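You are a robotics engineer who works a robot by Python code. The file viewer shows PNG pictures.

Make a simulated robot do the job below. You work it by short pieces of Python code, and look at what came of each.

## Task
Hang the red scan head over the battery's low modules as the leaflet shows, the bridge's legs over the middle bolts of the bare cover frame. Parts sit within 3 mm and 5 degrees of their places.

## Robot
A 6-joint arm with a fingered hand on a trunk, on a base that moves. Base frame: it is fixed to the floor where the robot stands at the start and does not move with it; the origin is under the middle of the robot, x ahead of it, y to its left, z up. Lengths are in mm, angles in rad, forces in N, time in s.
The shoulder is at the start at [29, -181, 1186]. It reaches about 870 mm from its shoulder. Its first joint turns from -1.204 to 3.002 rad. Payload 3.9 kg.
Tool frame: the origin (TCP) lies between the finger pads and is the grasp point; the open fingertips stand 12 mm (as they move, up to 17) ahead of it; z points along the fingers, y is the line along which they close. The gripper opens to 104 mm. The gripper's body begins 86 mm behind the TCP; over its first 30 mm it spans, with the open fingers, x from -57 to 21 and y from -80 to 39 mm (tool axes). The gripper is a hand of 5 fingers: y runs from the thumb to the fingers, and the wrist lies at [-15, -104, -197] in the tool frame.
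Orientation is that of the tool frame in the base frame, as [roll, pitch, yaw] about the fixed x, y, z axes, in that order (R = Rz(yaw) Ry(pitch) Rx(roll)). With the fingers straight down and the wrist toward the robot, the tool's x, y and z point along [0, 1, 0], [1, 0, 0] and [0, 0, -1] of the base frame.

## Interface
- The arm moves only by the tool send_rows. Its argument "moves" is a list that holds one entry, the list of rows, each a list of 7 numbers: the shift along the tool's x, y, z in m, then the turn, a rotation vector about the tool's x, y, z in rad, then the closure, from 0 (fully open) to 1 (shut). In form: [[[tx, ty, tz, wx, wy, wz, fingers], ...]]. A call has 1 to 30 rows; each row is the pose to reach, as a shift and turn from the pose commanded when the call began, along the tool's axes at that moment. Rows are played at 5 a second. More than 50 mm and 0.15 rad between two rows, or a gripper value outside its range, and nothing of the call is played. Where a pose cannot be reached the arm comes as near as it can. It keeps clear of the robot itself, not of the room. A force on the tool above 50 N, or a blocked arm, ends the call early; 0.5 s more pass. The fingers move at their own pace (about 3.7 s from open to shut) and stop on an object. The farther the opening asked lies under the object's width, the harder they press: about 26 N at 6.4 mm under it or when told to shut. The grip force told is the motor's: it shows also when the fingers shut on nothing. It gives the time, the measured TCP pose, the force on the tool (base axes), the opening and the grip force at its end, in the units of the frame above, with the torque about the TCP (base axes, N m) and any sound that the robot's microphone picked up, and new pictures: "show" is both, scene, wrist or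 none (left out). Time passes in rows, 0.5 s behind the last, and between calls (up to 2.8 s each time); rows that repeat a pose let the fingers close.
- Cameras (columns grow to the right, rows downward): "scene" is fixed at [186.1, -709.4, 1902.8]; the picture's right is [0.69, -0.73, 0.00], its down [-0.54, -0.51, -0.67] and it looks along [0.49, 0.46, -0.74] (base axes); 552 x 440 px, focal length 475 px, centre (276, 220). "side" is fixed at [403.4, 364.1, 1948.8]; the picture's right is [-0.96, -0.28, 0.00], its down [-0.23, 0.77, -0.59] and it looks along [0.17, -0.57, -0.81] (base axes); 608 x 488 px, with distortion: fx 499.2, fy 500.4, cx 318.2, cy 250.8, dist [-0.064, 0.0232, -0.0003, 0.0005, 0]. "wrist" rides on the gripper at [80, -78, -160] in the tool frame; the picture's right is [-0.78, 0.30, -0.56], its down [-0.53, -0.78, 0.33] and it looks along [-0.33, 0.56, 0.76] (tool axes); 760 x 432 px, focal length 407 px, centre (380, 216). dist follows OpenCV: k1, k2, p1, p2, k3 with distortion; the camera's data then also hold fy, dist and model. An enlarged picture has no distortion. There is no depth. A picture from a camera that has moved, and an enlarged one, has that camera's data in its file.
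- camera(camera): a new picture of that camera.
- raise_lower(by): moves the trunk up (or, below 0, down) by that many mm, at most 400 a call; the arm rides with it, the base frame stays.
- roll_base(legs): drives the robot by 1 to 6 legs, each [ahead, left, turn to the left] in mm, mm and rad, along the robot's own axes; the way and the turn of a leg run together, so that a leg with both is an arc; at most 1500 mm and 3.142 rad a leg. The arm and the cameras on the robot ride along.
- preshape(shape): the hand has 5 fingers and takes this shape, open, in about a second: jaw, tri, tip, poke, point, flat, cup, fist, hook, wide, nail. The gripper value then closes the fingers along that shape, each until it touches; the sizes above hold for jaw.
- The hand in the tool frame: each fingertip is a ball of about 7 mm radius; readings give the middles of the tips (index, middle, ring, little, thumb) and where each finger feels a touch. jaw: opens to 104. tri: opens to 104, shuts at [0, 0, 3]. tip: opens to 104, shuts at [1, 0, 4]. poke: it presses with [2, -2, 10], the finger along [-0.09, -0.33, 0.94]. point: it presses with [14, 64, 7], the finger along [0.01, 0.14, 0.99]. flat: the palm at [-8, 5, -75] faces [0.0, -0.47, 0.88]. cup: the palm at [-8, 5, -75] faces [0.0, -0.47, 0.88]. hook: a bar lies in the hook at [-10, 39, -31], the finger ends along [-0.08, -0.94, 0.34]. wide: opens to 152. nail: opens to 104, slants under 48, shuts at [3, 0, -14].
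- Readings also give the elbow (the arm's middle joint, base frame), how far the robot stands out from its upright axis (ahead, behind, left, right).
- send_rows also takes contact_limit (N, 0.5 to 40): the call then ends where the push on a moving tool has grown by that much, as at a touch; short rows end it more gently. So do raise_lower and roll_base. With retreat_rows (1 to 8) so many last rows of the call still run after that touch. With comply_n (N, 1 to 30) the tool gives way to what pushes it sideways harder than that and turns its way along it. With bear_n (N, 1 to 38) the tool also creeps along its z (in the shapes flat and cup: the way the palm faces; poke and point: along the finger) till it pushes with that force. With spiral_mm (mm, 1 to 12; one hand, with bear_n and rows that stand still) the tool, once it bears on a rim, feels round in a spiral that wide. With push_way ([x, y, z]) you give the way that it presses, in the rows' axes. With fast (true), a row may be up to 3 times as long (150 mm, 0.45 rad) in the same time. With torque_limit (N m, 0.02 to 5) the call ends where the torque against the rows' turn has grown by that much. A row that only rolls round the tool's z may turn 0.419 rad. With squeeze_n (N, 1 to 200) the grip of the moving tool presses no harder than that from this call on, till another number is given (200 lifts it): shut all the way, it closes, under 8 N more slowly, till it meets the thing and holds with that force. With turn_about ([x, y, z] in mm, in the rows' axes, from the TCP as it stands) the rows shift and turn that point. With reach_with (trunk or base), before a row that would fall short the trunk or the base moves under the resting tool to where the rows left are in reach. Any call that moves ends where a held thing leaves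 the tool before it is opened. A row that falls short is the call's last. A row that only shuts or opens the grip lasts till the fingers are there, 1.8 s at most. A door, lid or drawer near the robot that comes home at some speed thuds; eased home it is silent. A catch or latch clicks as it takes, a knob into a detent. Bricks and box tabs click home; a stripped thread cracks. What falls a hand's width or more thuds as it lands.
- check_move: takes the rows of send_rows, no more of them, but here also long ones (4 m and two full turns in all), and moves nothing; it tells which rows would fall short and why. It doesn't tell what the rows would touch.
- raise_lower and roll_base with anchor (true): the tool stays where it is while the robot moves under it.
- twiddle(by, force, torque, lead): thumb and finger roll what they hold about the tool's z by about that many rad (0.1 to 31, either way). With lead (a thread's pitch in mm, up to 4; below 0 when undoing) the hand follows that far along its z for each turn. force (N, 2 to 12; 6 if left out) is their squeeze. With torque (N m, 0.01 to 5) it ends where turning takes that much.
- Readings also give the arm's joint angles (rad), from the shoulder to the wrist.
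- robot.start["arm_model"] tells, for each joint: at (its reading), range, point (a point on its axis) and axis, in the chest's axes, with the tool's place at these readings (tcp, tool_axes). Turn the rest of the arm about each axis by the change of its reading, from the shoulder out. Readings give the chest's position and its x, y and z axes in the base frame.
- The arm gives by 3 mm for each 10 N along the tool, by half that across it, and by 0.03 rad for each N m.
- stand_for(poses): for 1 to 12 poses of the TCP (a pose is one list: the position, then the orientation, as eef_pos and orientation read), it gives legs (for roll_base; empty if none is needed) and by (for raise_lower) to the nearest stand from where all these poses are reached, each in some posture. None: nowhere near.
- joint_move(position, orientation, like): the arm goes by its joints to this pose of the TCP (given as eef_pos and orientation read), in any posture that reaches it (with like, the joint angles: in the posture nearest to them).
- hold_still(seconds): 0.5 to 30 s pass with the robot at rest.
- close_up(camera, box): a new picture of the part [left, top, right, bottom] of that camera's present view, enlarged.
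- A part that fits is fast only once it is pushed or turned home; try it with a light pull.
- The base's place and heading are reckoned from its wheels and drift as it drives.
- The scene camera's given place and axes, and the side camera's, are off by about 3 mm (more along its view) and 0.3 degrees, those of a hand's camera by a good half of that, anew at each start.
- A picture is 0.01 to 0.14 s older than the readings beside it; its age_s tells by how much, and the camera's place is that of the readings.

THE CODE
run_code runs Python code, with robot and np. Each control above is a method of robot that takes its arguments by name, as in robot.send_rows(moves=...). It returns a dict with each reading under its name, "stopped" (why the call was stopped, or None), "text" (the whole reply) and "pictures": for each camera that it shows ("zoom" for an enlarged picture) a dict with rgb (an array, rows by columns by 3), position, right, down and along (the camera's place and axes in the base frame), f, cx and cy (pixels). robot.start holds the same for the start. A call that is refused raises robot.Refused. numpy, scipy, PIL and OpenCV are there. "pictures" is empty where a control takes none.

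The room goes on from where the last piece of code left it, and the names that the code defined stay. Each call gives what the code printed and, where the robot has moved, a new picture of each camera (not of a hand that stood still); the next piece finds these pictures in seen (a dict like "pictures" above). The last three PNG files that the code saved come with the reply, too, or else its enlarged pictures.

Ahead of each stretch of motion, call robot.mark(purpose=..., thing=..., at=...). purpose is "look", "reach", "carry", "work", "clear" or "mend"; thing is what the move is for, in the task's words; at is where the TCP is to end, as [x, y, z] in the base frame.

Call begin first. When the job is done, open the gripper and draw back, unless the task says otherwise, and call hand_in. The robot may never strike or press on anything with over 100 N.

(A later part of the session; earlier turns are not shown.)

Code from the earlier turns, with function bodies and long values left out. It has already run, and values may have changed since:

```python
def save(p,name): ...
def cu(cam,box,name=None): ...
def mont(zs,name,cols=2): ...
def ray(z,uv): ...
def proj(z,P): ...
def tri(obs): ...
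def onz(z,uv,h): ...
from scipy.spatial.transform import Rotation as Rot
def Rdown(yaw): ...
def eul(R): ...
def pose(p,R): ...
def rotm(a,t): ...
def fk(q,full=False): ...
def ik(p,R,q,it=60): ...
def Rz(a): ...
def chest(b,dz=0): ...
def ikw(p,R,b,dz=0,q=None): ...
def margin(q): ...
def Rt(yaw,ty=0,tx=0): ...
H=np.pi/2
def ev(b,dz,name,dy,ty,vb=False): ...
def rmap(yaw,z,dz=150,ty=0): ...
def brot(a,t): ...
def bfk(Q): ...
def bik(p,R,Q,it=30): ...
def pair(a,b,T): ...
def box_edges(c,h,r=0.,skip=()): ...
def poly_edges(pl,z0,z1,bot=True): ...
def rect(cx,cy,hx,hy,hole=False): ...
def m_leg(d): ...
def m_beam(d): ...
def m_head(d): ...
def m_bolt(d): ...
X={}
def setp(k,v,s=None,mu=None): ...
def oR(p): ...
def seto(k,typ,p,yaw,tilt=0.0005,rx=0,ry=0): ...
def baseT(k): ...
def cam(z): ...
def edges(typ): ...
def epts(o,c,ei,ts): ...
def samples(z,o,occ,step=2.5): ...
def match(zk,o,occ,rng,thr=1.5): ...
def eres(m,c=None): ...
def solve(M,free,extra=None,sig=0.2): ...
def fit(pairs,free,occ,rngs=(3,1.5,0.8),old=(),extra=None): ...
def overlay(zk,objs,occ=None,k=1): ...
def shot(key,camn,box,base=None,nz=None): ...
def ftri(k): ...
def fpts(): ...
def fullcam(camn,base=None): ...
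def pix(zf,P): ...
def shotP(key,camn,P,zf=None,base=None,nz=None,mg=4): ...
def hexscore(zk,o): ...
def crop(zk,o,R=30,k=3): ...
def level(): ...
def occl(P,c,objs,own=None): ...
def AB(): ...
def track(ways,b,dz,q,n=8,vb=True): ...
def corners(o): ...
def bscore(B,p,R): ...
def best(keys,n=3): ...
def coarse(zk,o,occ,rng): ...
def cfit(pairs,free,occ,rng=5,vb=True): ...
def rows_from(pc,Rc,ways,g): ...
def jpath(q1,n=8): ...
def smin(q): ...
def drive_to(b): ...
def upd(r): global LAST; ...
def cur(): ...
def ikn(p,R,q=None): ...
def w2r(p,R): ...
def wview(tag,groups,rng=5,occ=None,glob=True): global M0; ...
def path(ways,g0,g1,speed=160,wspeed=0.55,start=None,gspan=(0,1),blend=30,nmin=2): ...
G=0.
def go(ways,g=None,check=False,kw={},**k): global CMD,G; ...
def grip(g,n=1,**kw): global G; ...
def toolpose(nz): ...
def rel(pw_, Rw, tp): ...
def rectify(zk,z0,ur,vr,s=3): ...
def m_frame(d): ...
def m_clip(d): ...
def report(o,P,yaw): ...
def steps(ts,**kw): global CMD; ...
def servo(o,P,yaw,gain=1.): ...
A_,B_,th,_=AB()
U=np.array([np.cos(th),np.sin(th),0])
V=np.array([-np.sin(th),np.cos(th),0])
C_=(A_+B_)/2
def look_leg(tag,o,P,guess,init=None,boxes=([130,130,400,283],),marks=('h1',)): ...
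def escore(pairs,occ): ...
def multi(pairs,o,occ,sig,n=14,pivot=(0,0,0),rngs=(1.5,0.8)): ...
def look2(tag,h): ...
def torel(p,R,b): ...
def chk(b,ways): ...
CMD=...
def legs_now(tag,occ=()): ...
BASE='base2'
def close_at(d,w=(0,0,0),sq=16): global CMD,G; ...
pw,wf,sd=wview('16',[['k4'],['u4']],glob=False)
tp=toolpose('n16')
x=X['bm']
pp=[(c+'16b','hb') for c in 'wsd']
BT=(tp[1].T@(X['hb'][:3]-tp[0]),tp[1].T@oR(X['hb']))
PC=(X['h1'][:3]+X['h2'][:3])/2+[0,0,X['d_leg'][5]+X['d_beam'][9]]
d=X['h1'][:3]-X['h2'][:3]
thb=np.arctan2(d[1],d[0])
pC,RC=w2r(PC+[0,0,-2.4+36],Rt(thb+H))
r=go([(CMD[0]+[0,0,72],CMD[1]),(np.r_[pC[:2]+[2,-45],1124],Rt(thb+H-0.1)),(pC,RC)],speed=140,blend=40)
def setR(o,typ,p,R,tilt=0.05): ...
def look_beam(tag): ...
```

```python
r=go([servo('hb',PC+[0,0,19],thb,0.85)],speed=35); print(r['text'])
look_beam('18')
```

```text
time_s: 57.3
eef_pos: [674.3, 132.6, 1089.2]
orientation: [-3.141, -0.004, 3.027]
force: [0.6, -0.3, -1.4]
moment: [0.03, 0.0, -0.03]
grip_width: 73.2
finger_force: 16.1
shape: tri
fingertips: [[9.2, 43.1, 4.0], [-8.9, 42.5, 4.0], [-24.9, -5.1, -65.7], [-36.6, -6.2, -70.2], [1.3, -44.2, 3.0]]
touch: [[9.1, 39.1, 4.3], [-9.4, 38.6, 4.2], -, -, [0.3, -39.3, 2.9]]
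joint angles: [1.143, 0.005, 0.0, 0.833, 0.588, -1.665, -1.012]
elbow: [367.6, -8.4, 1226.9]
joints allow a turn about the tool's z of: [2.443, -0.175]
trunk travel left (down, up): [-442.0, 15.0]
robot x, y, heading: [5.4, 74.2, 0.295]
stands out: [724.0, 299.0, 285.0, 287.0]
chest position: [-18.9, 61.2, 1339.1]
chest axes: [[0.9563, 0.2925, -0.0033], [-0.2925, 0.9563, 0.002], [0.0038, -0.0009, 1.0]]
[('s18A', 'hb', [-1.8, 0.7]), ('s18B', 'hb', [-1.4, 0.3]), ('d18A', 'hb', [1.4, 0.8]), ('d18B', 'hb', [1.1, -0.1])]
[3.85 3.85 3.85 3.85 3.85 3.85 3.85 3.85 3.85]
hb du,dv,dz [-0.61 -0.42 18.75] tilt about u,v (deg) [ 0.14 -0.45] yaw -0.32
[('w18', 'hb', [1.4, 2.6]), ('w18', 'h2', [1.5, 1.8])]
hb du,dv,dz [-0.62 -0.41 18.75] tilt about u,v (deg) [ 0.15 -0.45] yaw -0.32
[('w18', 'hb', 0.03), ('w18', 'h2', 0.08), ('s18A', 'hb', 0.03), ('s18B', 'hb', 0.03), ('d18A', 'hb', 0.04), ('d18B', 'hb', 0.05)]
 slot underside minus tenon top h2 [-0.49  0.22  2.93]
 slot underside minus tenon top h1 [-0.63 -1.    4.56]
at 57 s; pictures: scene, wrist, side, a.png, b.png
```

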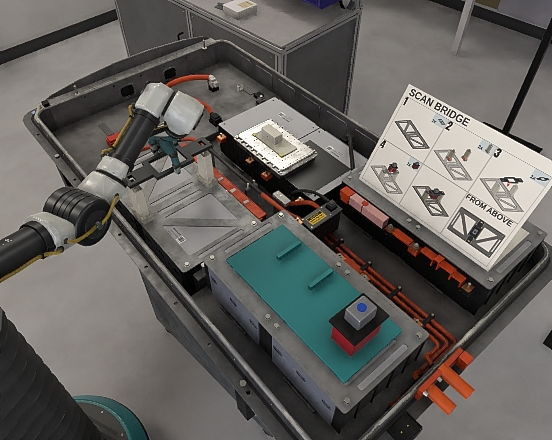

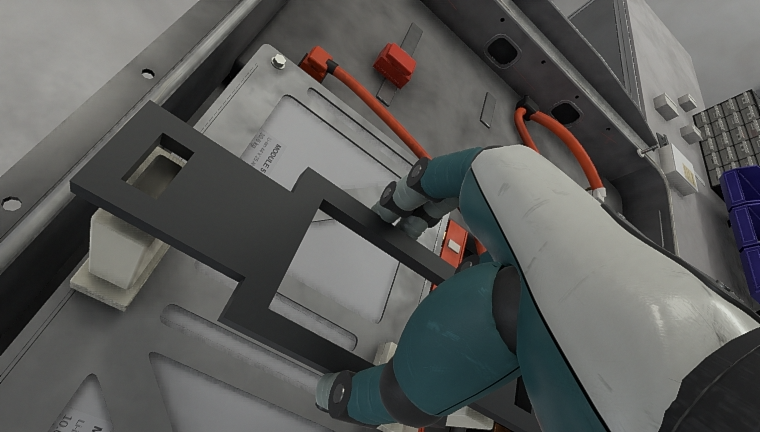

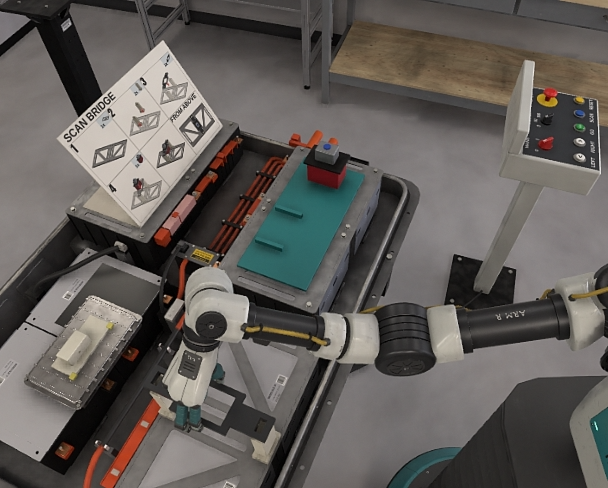

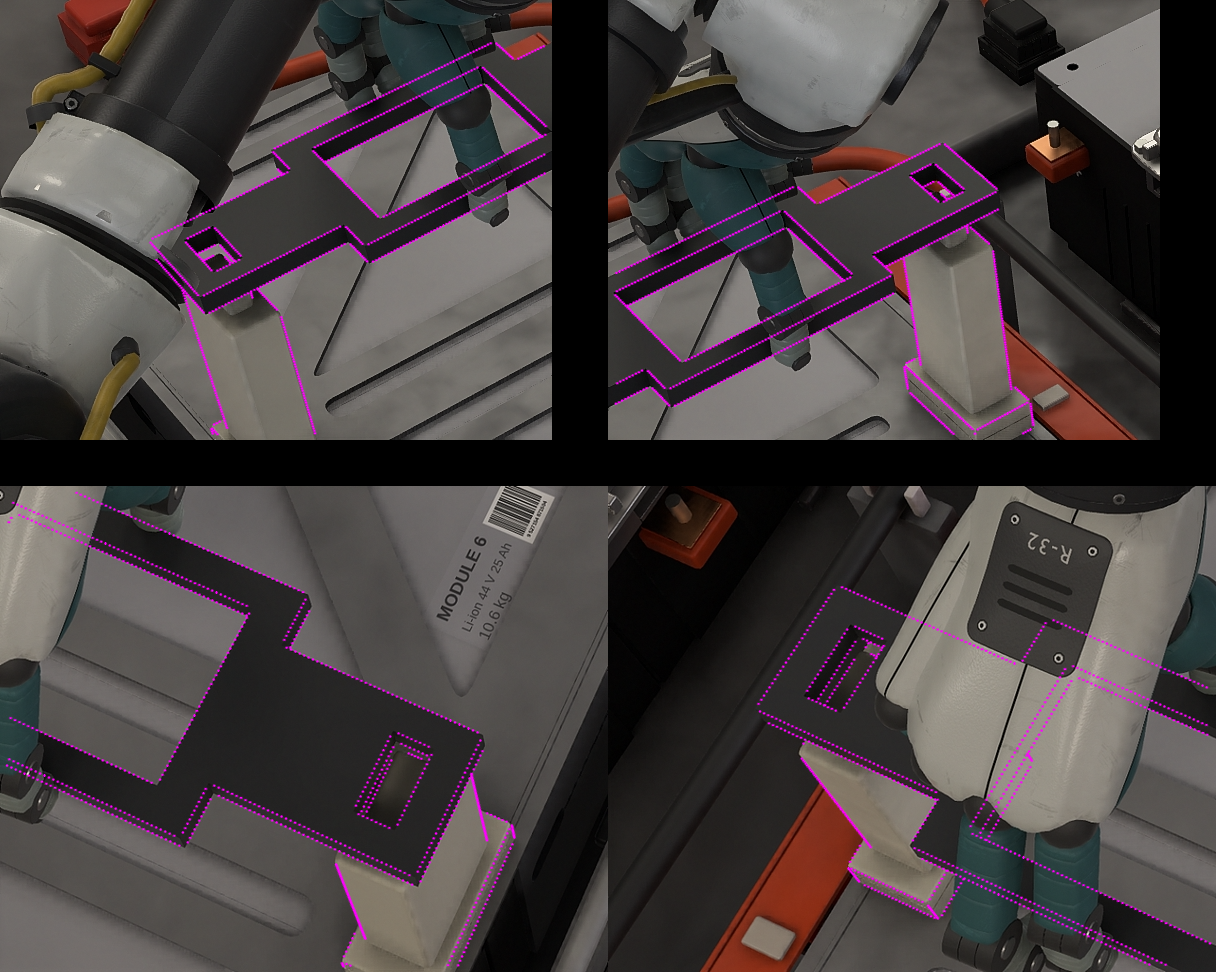

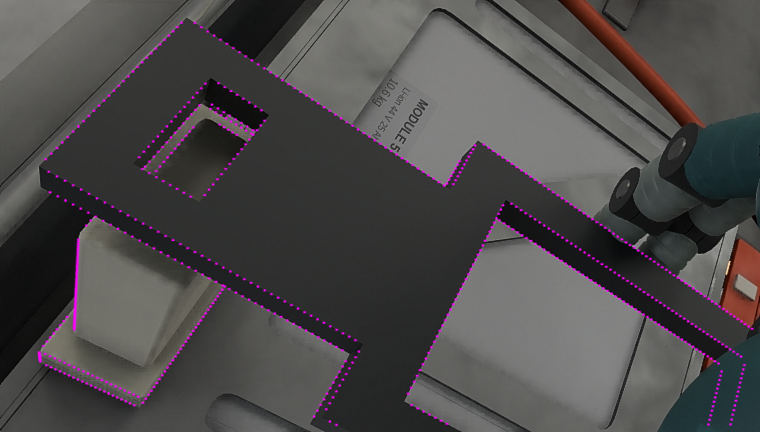

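```python
def servo(o,P,yaw,gain=1.,rg=None):
    rg=gain if rg is None else rg
    Rb,tb=baseT(BASE); Dw=Rot.from_rotvec(rg*Rot.from_matrix(Rz(yaw)@oR(X[o]).T).as_rotvec()).as_matrix()
    P=np.array(P,float); P[:2]=X[o][:2]+gain*(P[:2]-X[o][:2])
    pw_=Rb@cur()[0]+tb; dp=Dw@(pw_-X[o][:3])+P-pw_
    return CMD[0]+Rb.T@dp,Rb.T@Dw@Rb@CMD[1]
r=steps([servo('hb',PC+[0,0,h],thb,0.8,0.4) for h in (16.5,14.3,12.1,10)],contact_limit=3); print(r['text'])
look_beam('19')
```

```text
time_s: 58.4
eef_pos: [674.7, 131.5, 1080.4]
orientation: [-3.137, -0.011, 3.031]
force: [0.6, 0.8, -0.9]
moment: [0.0, -0.02, 0.0]
grip_width: 73.2
finger_force: 15.2
shape: tri
fingertips: [[9.2, 43.1, 4.0], [-8.9, 42.5, 4.0], [-24.9, -5.1, -65.7], [-36.6, -6.2, -70.2], [1.3, -44.2, 3.0]]
touch: [[8.9, 38.7, 4.1], [-9.0, 39.4, 4.4], -, -, [0.2, -39.1, 3.3]]
joint angles: [1.143, 0.005, 0.0, 0.801, 0.588, -1.649, -1.028]
elbow: [372.3, -8.7, 1230.9]
joints allow a turn about the tool's z of: [2.443, -0.175]
trunk travel left (down, up): [-442.0, 15.0]
robot x, y, heading: [5.4, 74.2, 0.295]
stands out: [725.0, 299.0, 285.0, 286.0]
chest position: [-18.9, 61.2, 1339.1]
chest axes: [[0.9563, 0.2925, -0.0034], [-0.2925, 0.9563, 0.002], [0.0038, -0.0009, 1.0]]
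[('s19A', 'hb', [-2.3, 0.3]), ('s19B', 'hb', [-1.8, -0.1]), ('d19A', 'hb', [1.8, 2.4]), ('d19B', 'hb', [0.6, 1.2])]
[3.79 3.79 3.79 3.79 3.79 3.79 3.79 3.79 3.79]
hb du,dv,dz [-0.92 -0.36 10.18] tilt about u,v (deg) [-0.02 -1.03] yaw -0.01
[('w19', 'hb', [-0.1, 1.1]), ('w19', 'h2', [-0.1, 1.4])]
hb du,dv,dz [-0.92 -0.36 10.18] tilt about u,v (deg) [-0.02 -1.02] yaw -0.01
[('w19', 'hb', 0.03), ('w19', 'h2', 0.08), ('s19A', 'hb', 0.04), ('s19B', 'hb', 0.03), ('d19A', 'hb', 0.04), ('d19B', 'hb', 0.05)]
 slot underside minus tenon top h2 [-0.68 -0.33 -6.7 ]
 slot underside minus tenon top h1 [-0.85 -0.39 -2.95]
at 58 s; pictures: scene, wrist, side, a.png, b.png
```

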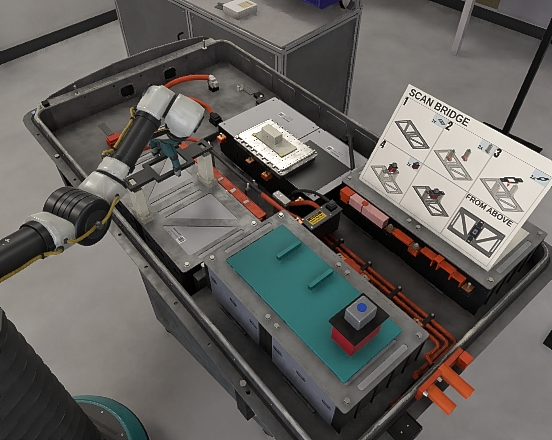

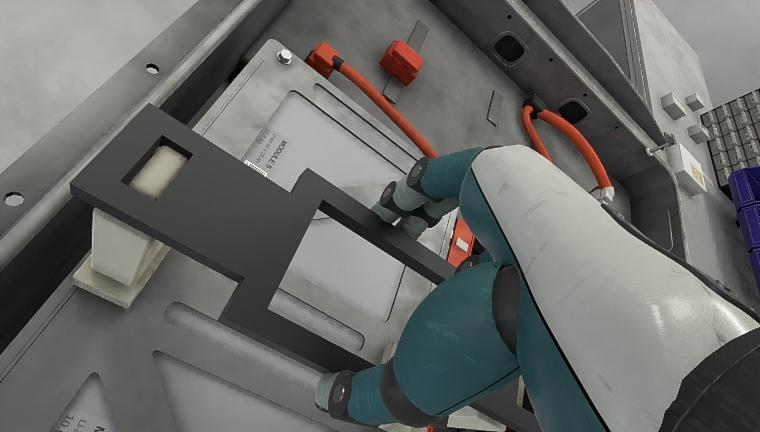

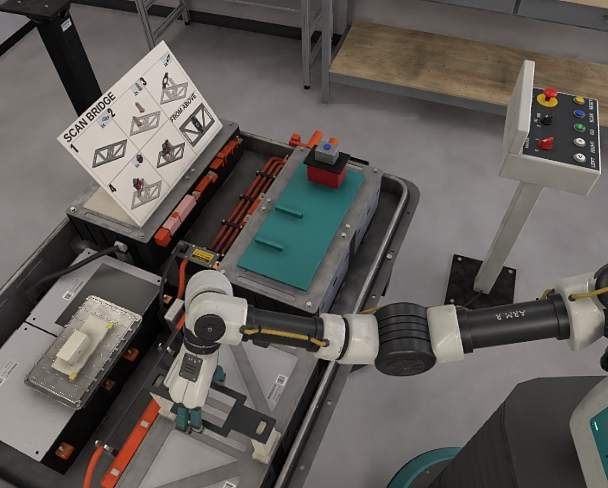

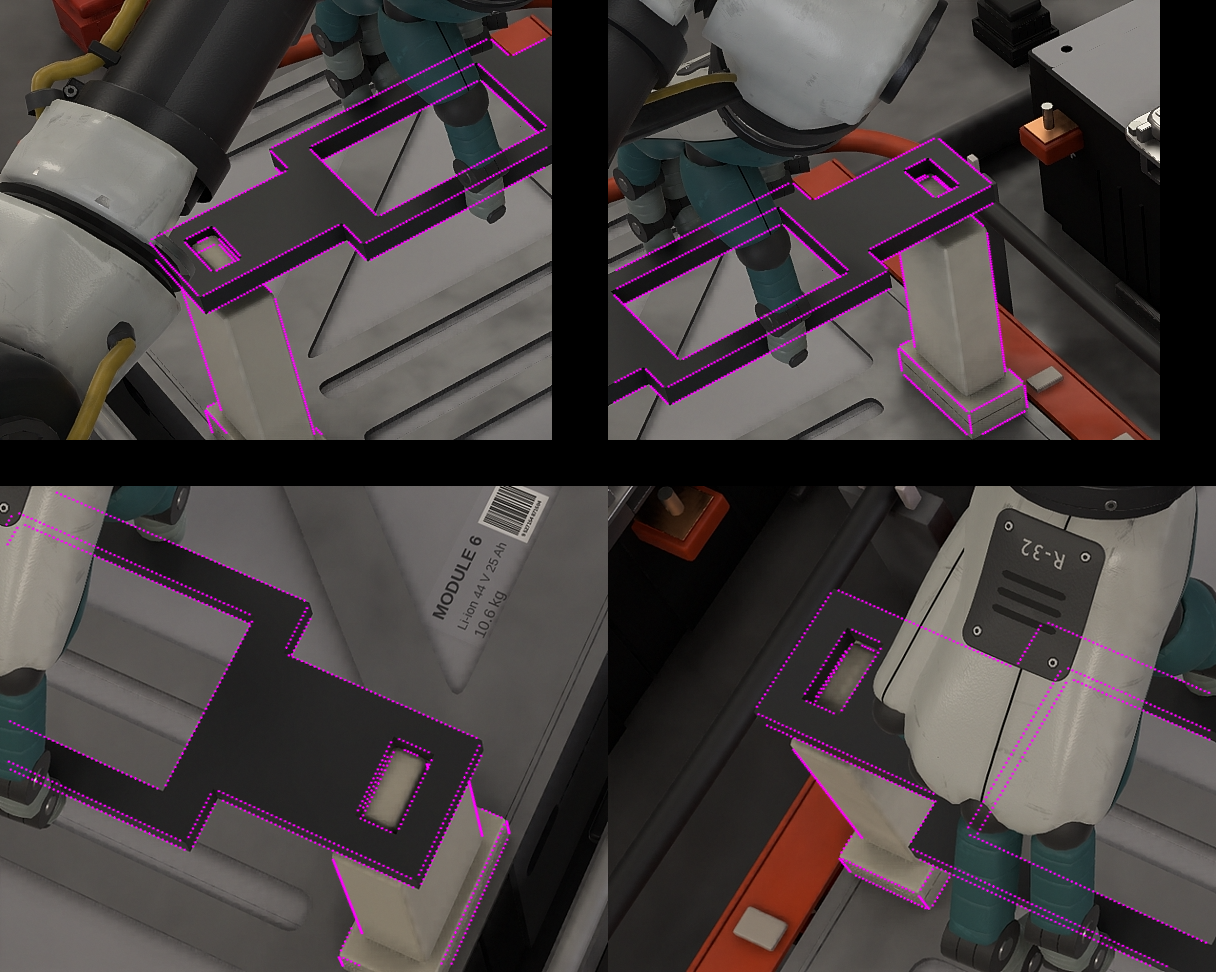

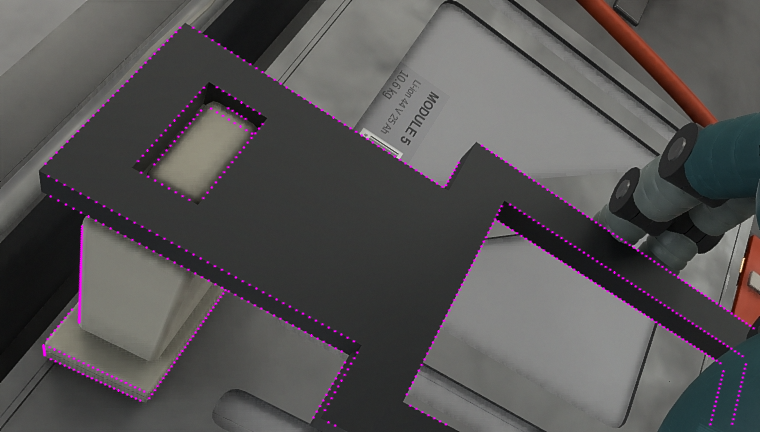

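```python
r=steps([servo('hb',PC+[0,0,h],thb,0.8*k,0.6*k) for h,k in ((8,.7),(5.8,1),(3.6,1),(1.4,1),(-0.7,1))],contact_limit=4); print(r['text'])
look_beam('20')
```

```text
time_s: 59.7
eef_pos: [674.5, 132.6, 1069.6]
orientation: [-3.139, -0.024, 3.03]
force: [-0.2, -0.8, 0.8]
moment: [0.05, 0.02, 0.03]
grip_width: 73.2
finger_force: 15.9
shape: tri
fingertips: [[9.2, 43.1, 4.0], [-8.9, 42.5, 4.0], [-24.9, -5.1, -65.7], [-36.6, -6.2, -70.2], [1.3, -44.2, 3.0]]
touch: [[9.7, 39.0, 3.7], [-9.1, 38.8, 3.9], -, -, [0.3, -39.1, 2.7]]
joint angles: [1.157, 0.007, 0.0, 0.74, 0.593, -1.62, -1.047]
elbow: [371.5, -10.3, 1233.8]
joints allow a turn about the tool's z of: [2.443, 0.0]
trunk travel left (down, up): [-442.0, 15.0]
robot x, y, heading: [5.4, 74.2, 0.295]
stands out: [727.0, 299.0, 285.0, 287.0]
chest position: [-19.1, 61.2, 1339.2]
chest axes: [[0.9563, 0.2924, -0.0032], [-0.2924, 0.9563, 0.002], [0.0036, -0.001, 1.0]]
[('s20A', 'hb', [-1.4, -0.0]), ('s20B', 'hb', [-1.4, -0.5]), ('d20A', 'hb', [0.9, 0.9]), ('d20B', 'hb', [0.0, -0.3])]
[3.94 3.94 3.94 3.94 3.94 3.94 3.94 3.94 3.94]
hb du,dv,dz [0.14 0.   0.  ] tilt about u,v (deg) [-0.01  0.02] yaw -0.04
[('w20', 'hb', [1.4, 1.7]), ('w20', 'h2', [2.9, 2.0])]
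hb du,dv,dz [0.13 0.   0.01] tilt about u,v (deg) [-0.01  0.02] yaw -0.04
[('w20', 'hb', 0.03), ('w20', 'h2', 0.06), ('s20A', 'hb', 0.03), ('s20B', 'hb', 0.03), ('d20A', 'hb', 0.05), ('d20B', 'hb', 0.03)]
 slot underside minus tenon top h2 [  0.17   0.09 -14.97]
 slot underside minus tenon top h1 [  0.04  -0.09 -15.03]
at 60 s; pictures: scene, wrist, side, a.png, b.png
```

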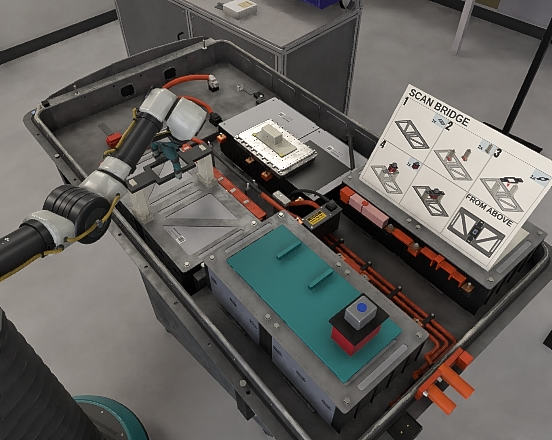

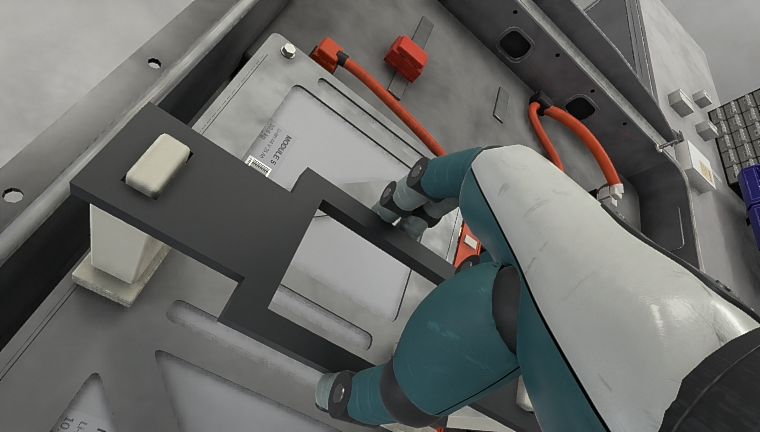

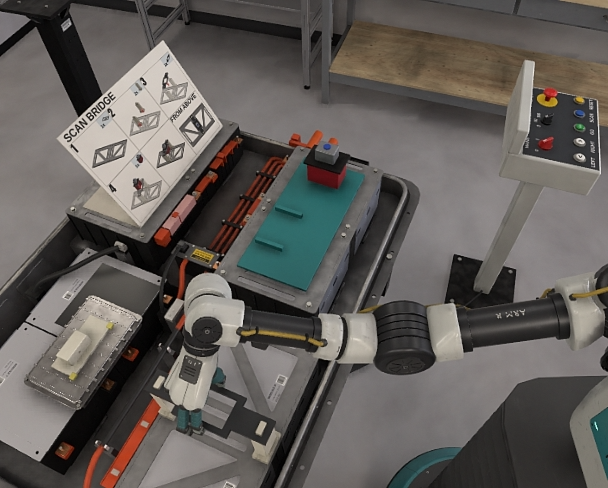

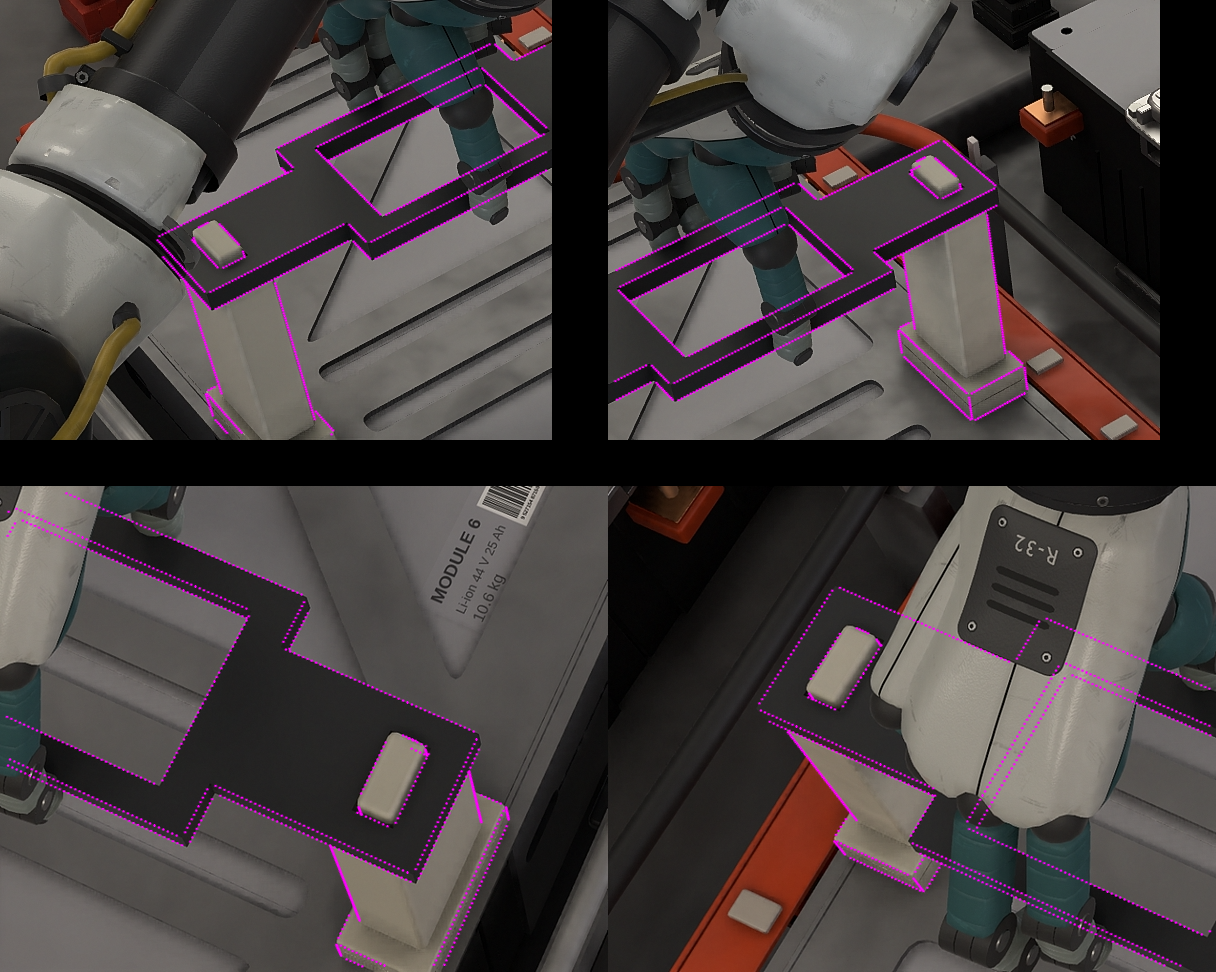

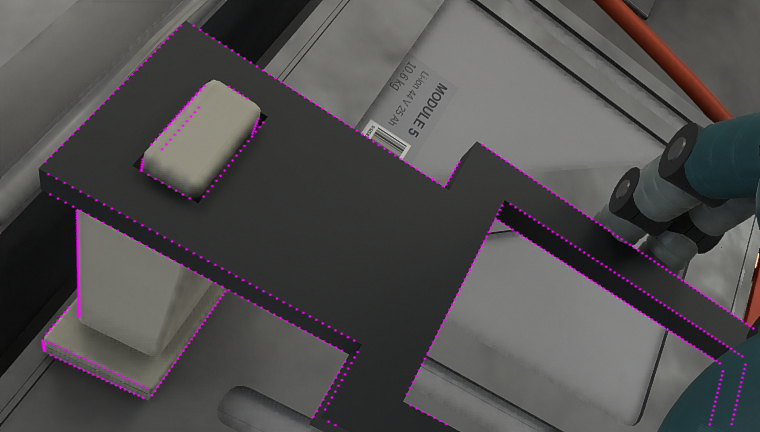

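```python
robot.mark(purpose='clear',thing="bridge's beam",at=[674,132,1140])
r=grip(0.04); print(r['grip_width'],r.get('touch'))
if r['grip_width']>90:
    ph_,Rh_=w2r(X['hd'][:3]+[0,0,75],Rt(th))
    robot.mark(purpose='reach',thing="red scan head",at=[float(round(v)) for v in ph_-[0,0,48]])
    r=go([(CMD[0]+[0,0,75],CMD[1]),(ph_+[3,40,18],Rh_),(ph_,Rh_)],g=0.3,gspan=(0.35,0.8),speed=180,blend=38); print(r and r['text'])
```

```text
101.6 None
time_s: 66.3
eef_pos: [631.7, -505.3, 1169.6]
orientation: [-3.139, -0.002, 1.454]
force: [0.5, 1.3, 0.0]
moment: [-0.01, 0.0, 0.02]
grip_width: 75.4
finger_force: 0.0
shape: tri
fingertips: [[8.4, 43.0, 3.9], [-9.3, 44.5, 3.6], [-24.6, -7.4, -55.2], [-35.6, -8.1, -60.9], [-0.3, -43.3, 2.8]]
joint angles: [0.777, 1.133, 0.0, 1.026, 0.887, -1.388, -0.126]
elbow: [269.3, -351.4, 1262.9]
joints allow a turn about the tool's z of: [1.571, -0.349]
trunk travel left (down, up): [-442.0, 15.0]
robot x, y, heading: [5.4, 74.2, 0.295]
stands out: [496.0, 299.0, 285.0, 801.0]
chest position: [-20.1, 56.7, 1340.1]
chest axes: [[0.9563, 0.2924, -0.0015], [-0.2924, 0.9563, 0.0047], [0.0029, -0.004, 1.0]]
at 66 s; pictures: scene, wrist, side
```

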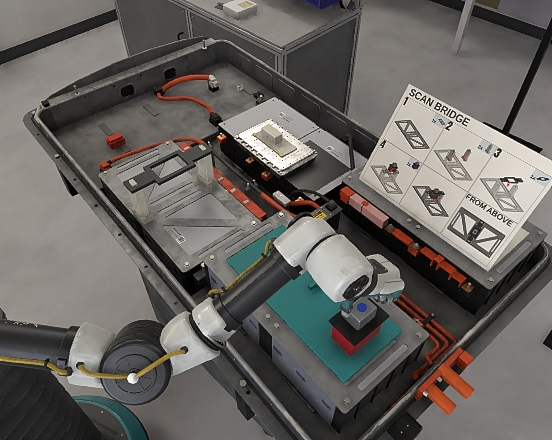

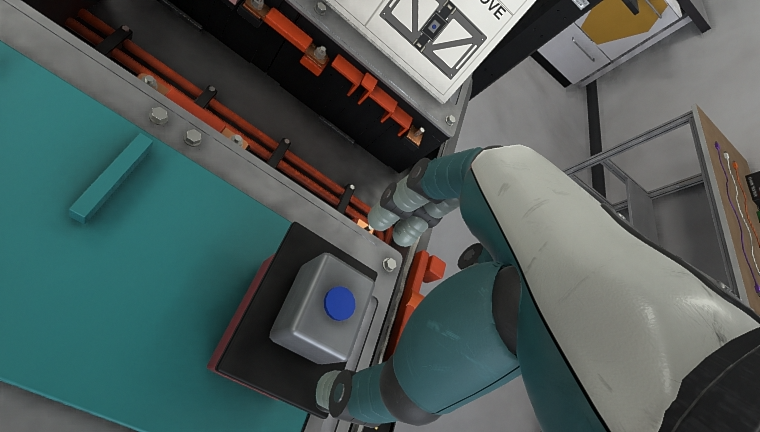

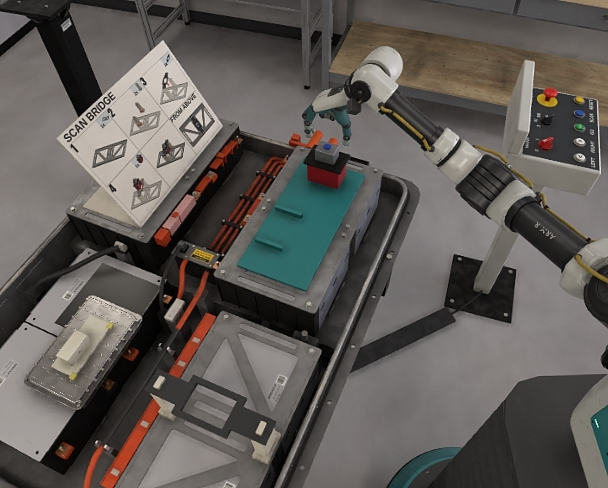

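```python
def beam_now(tag,occ):
    pp=[]; cs=corners('hb'); uu=(cs-X['hb'][:3])@U
    for c,n in (('s','scene'),('d','side')):
        for e,m in (('A',uu<0),('B',uu>0)): shotP(c+tag+e,n,cs[m]); pp.append((c+tag+e,'hb'))
    cfit(pp,['hb'],occ,3); fit(pp,['hb'],occ,(1,0.6,0.4)); report('hb',np.r_[C_[:2],PC[2]],th); return pp
pp=beam_now('21',['hb','h1','h2']); ps=legs_now('21',['hb'])
parts=['hd']
pw,wf,sd=wview('21',[['hd'],['u3'],['u4','u5']],glob=False)
tp=toolpose('n21'); print('head in tool',tp[1].T@(X['hd'][:3]-tp[0]),Rot.from_matrix(tp[1].T@Rt(X['hd'][5])).as_rotvec()); print(X['d_head'],X['d_beam'])
mont([overlay(z,[o]) for z,o in pw[:1]]+[overlay(z,['hb','h1','h2']) for z,o in ps[:3]],'a.png')
```

```text
[('s21A', 'hb', [0.1, 0.1]), ('s21B', 'hb', [0.1, 0.1]), ('d21A', 'hb', [0.4, 0.1]), ('d21B', 'hb', [0.1, -0.2])]
hb du,dv,dz [0.38 0.05 0.02] tilt about u,v (deg) [0.   0.01] yaw 0.06
[4.87 4.87 4.87 4.86 4.79 4.35 4.21]
h1 du,dv,dz [ 0.47  0.41 -0.27] tilt about u,v (deg) [-0.01 -0.04] yaw -0.34
[3.66 3.66 3.66 3.66 3.62 3.09 3.08]
h2 du,dv,dz [ 0.3  -0.15 -0.13] tilt about u,v (deg) [-0.05  0.01] yaw 0.34
spacing 209.88023468320873 slots 209.70478297885853
[('w21_hd', 'hd', [-0.1, -1.0]), ('w21_u3', 'u3', [-0.2, -1.1]), ('w21_u4', 'u4', [0.7, -0.2]), ('w21_u4', 'u5', [0.7, -0.2])]
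[('hd', 0.05), ('u3', 0.04), ('u4', 0.02), ('u5', 0.05)]
head in tool [ 0.0708  1.8731 77.2739] [-0.0035 -0.0028  0.0035]
[83.7665 55.7269 61.1211 97.3986 69.4451  6.7353 49.2762 37.7702 34.9715  2.0721  3.4207  1.5823] [245.717   44.0442 111.9291  77.9796  84.948   57.0257 209.7048  13.4609  25.2211   9.9292]
at 66 s; pictures: a.png
```

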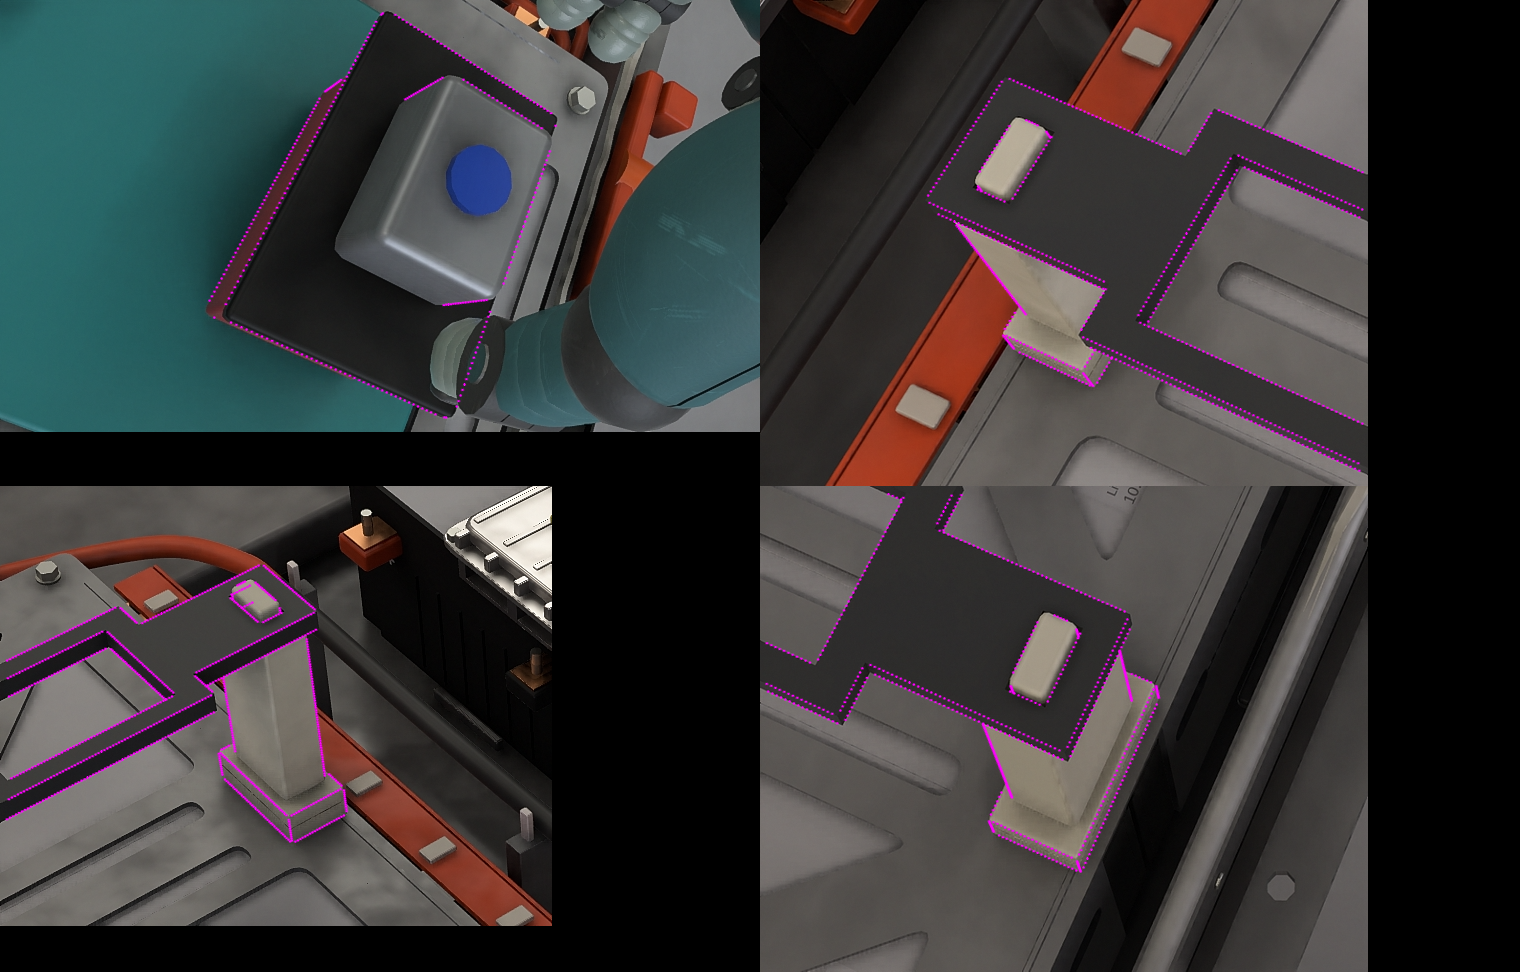

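```python
tgt=rel(X['hd'][:3]+[0,0,27.5],Rt(X['hd'][5]),tp)
r=go([tgt],g=0.36,speed=70); print(r['text'])
pw,wf,sd=wview('22',[['hd'],['u4','u5']],glob=False)
tp=toolpose('n22'); print('head in tool',tp[1].T@(X['hd'][:3]-tp[0]),Rot.from_matrix(tp[1].T@Rt(X['hd'][5])).as_rotvec())
mont([overlay(z,[o]) for z,o in pw[:2]],'a.png')
```

```text
time_s: 68.1
eef_pos: [632.4, -506.0, 1119.4]
orientation: [3.138, 0.0, 1.444]
force: [0.9, 0.4, -0.4]
moment: [-0.01, 0.02, 0.01]
grip_width: 70.3
finger_force: 0.0
shape: tri
fingertips: [[8.8, 40.5, 4.1], [-9.1, 39.8, 4.1], [-24.6, -7.4, -55.2], [-36.6, -8.5, -62.1], [-0.7, -40.7, 4.6]]
joint angles: [0.604, 1.143, 0.0, 1.047, 0.958, -1.248, -0.082]
elbow: [253.9, -357.8, 1243.6]
joints allow a turn about the tool's z of: [1.571, -0.349]
trunk travel left (down, up): [-442.0, 15.0]
robot x, y, heading: [5.4, 74.2, 0.295]
stands out: [496.0, 299.0, 285.0, 801.0]
chest position: [-20.2, 56.5, 1340.1]
chest axes: [[0.9563, 0.2925, -0.0014], [-0.2924, 0.9563, 0.0048], [0.0028, -0.0042, 1.0]]
[('w22_hd', 'hd', [-0.2, -0.5]), ('w22_u4', 'u4', [-0.2, -0.5]), ('w22_u4', 'u5', [-0.2, -0.2])]
[('hd', 0.05), ('u4', 0.03), ('u5', 0.04)]
head in tool [ 1.0589 -0.2713 26.3297] [ 0.0031  0.0018 -0.0073]
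at 68 s; pictures: scene, wrist, side, a.png
```

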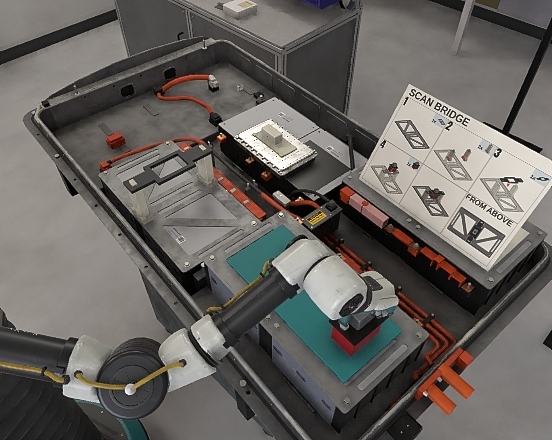

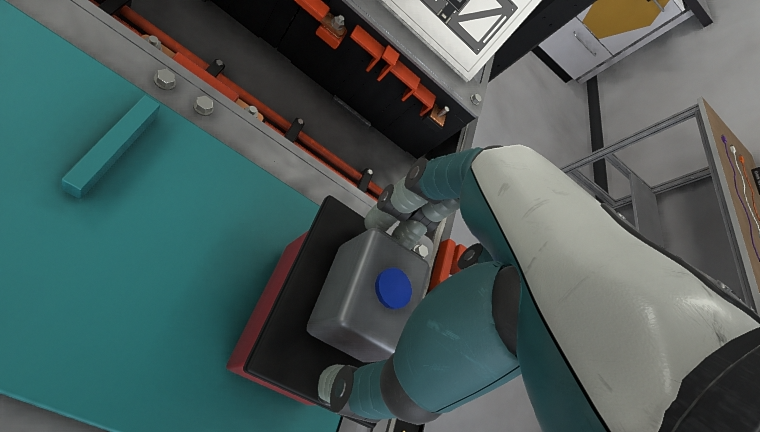

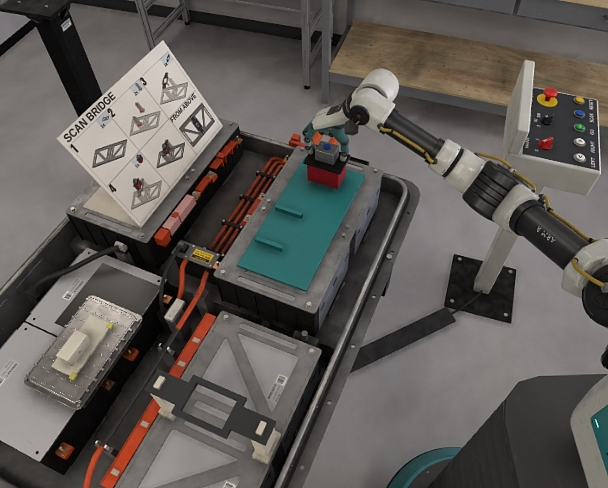

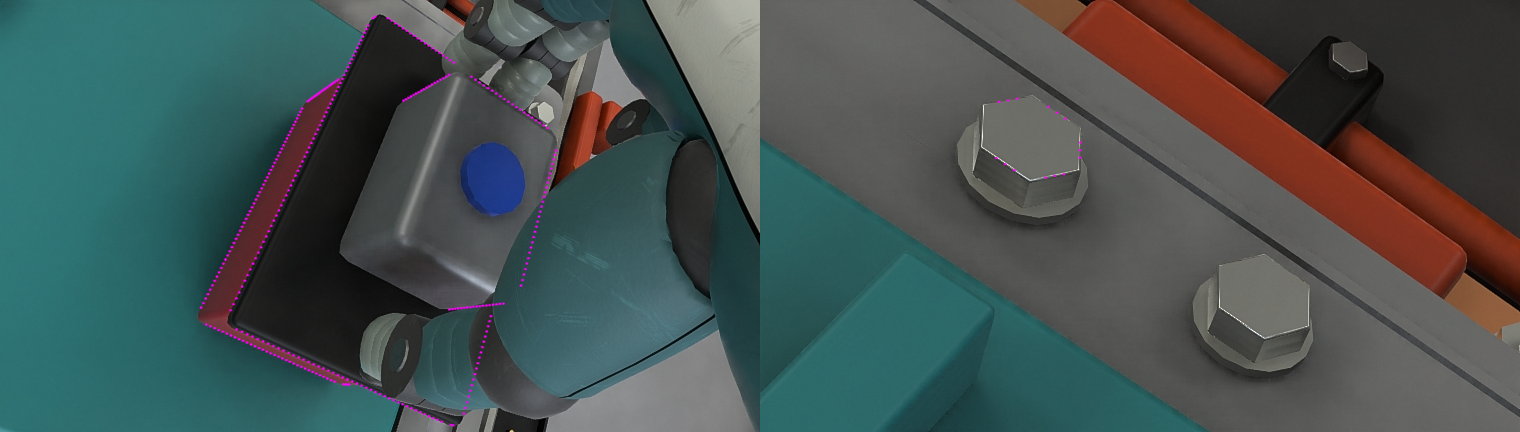

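```python
r=grip(1.0,squeeze_n=22); print(r['grip_width'],r['finger_force'],r.get('touch'),r['force'])
PH=X['hb'][:3].copy(); thh=X['hb'][5]
pD,RD=w2r(PH+[0,0,26.3+66.2+15]-1.0*V,Rt(thh))
if r['finger_force']>14 and r['grip_width']>35 and sum(t is not None for t in r['touch'])==3:
    robot.mark(purpose='carry',thing="red scan head, into the bridge's window",at=[float(round(v)) for v in pD-[0,0,81]])
    r=go([(CMD[0]+[0,0,55],CMD[1]),(pD+[-2,-90,12],RD),(pD,RD)],speed=160,blend=35); print(r and r['text'])
```

```text
42.0 21.8 [[7.6, 25.0, 4.2], [-9.3, 25.7, 3.1], None, None, [0.0, -25.1, 3.3]] [-0.5, 0.7, -0.3]
time_s: 76.2
eef_pos: [672.9, 130.5, 1180.4]
orientation: [3.139, 0.002, 1.453]
force: [-0.5, 0.0, -3.9]
moment: [-0.02, -0.01, -0.02]
grip_width: 40.8
finger_force: 22.1
shape: tri
fingertips: [[7.9, 29.1, 3.8], [-8.2, 28.5, 3.9], [-25.3, -5.7, -65.3], [-37.0, -5.6, -70.7], [0.9, -29.9, 3.1]]
touch: [[8.5, 24.7, 4.0], [-9.1, 25.1, 4.1], -, -, [-0.2, -26.0, 4.0]]
joint angles: [1.038, -0.286, 0.0, 1.176, -0.508, -1.644, 0.429]
elbow: [317.4, 73.5, 1205.4]
joints allow a turn about the tool's z of: [1.047, -1.745]
trunk travel left (down, up): [-442.0, 15.0]
robot x, y, heading: [5.4, 74.2, 0.295]
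stands out: [714.0, 299.0, 285.0, 284.0]
chest position: [-19.5, 60.0, 1338.0]
chest axes: [[0.9563, 0.2925, -0.0035], [-0.2925, 0.9563, 0.0013], [0.0037, -0.0003, 1.0]]
at 76 s; pictures: scene, wrist, side
```

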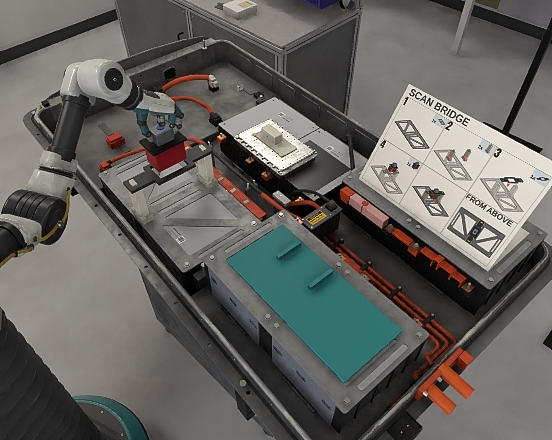

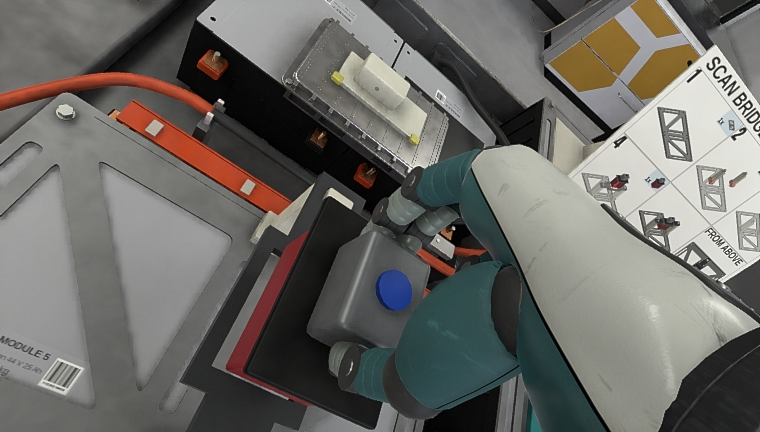

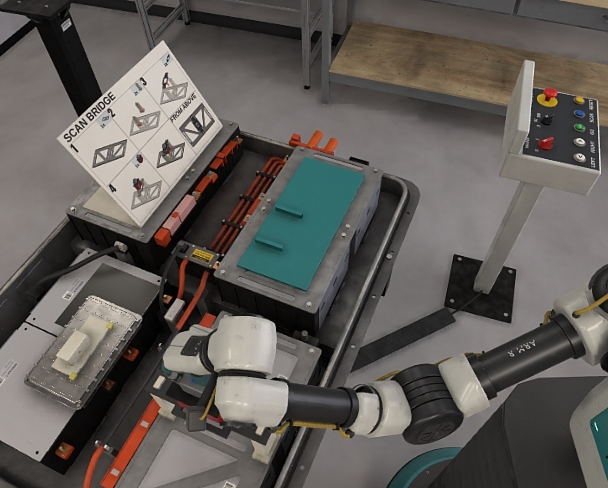

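```python
def look_head(tag,guess,side=False):
    seto('hh','head',guess,thh,0.05); occ=['hh','hb','h1','h2']; nz='n'+tag; setp(nz,np.zeros(6),[1.5]*3+[.003]*3); wf=fullcam('wrist',BASE)
    shotP('s'+tag,'scene',corners('hh')); shotP('d'+tag,'side',corners('hh')); shot('w'+tag,'wrist',[90,165,560,432],BASE,nz); shot('w%sf'%tag,'wrist',[100,290,350,432],BASE,nz); shot('w%sg'%tag,'wrist',[150,160,400,302],BASE,nz)
    pw=[('w%sf'%tag,'hb'),('w%sg'%tag,'hb'),('w%sg'%tag,'h1')]
    cfit(pw,[nz],occ,4); fit(pw,[nz],occ,(1,0.6)); pw+=[('w%sf'%tag,'fr'),('w%sg'%tag,'fr')]; fit(pw,[nz],occ,(0.6,0.4))
    ph=[('s'+tag,'hh'),('w'+tag,'hh')]
    cfit(ph,['hh'],occ,4); fit(ph,['hh'],occ,(1.5,0.8)); ph.append(('w%sf'%tag,'hh'))
    if side: ph.append(('d'+tag,'hh'))
    multi(ph,'hh',occ,np.array([.5,.5,.6,.01,.01,.01]),14)
    Mh,sd=fit(ph+pw,['hh',nz],occ,(0.5,0.4)); report('hh',PH,thh)
    print([(m['z'],m['o'],round(float(np.median(np.abs(eres(m)))),2)) for m in Mh])
    e=X['hh'][:3]+oR(X['hh'])@[0,0,-61.1]-PH; print('body bottom minus window',np.round([e@U,e@V,e[2]],2))
    mont([overlay(z,occ) for z in ('s'+tag,'d'+tag,'w'+tag,'w%sf'%tag)],'a.png')
look_head('23',PH+[0,0,81.2])
```

```text
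[('w23f', 'hb', [1.1, -1.6]), ('w23g', 'hb', [0.5, -0.7]), ('w23g', 'h1', [0.8, -1.1])]
[('s23', 'hh', [-1.1, 1.8]), ('w23', 'hh', [0.6, 3.3])]
[4.56 4.55 4.55 4.55 4.55 4.55 4.55 4.55 4.55 4.55 4.55 4.55 4.52 4.49 4.45]
hh du,dv,dz [-2.47 -1.9  81.23] tilt about u,v (deg) [ 0.17 -0.06] yaw 0.36
[('s23', 'hh', 0.05), ('w23', 'hh', 0.04), ('w23f', 'hh', 0.04), ('w23f', 'hb', 0.07), ('w23g', 'hb', 0.04), ('w23g', 'h1', 0.06), ('w23f', 'fr', 0.06), ('w23g', 'fr', 0.07)]
body bottom minus window [-2.41 -1.72 20.13]
at 76 s; pictures: a.png
```

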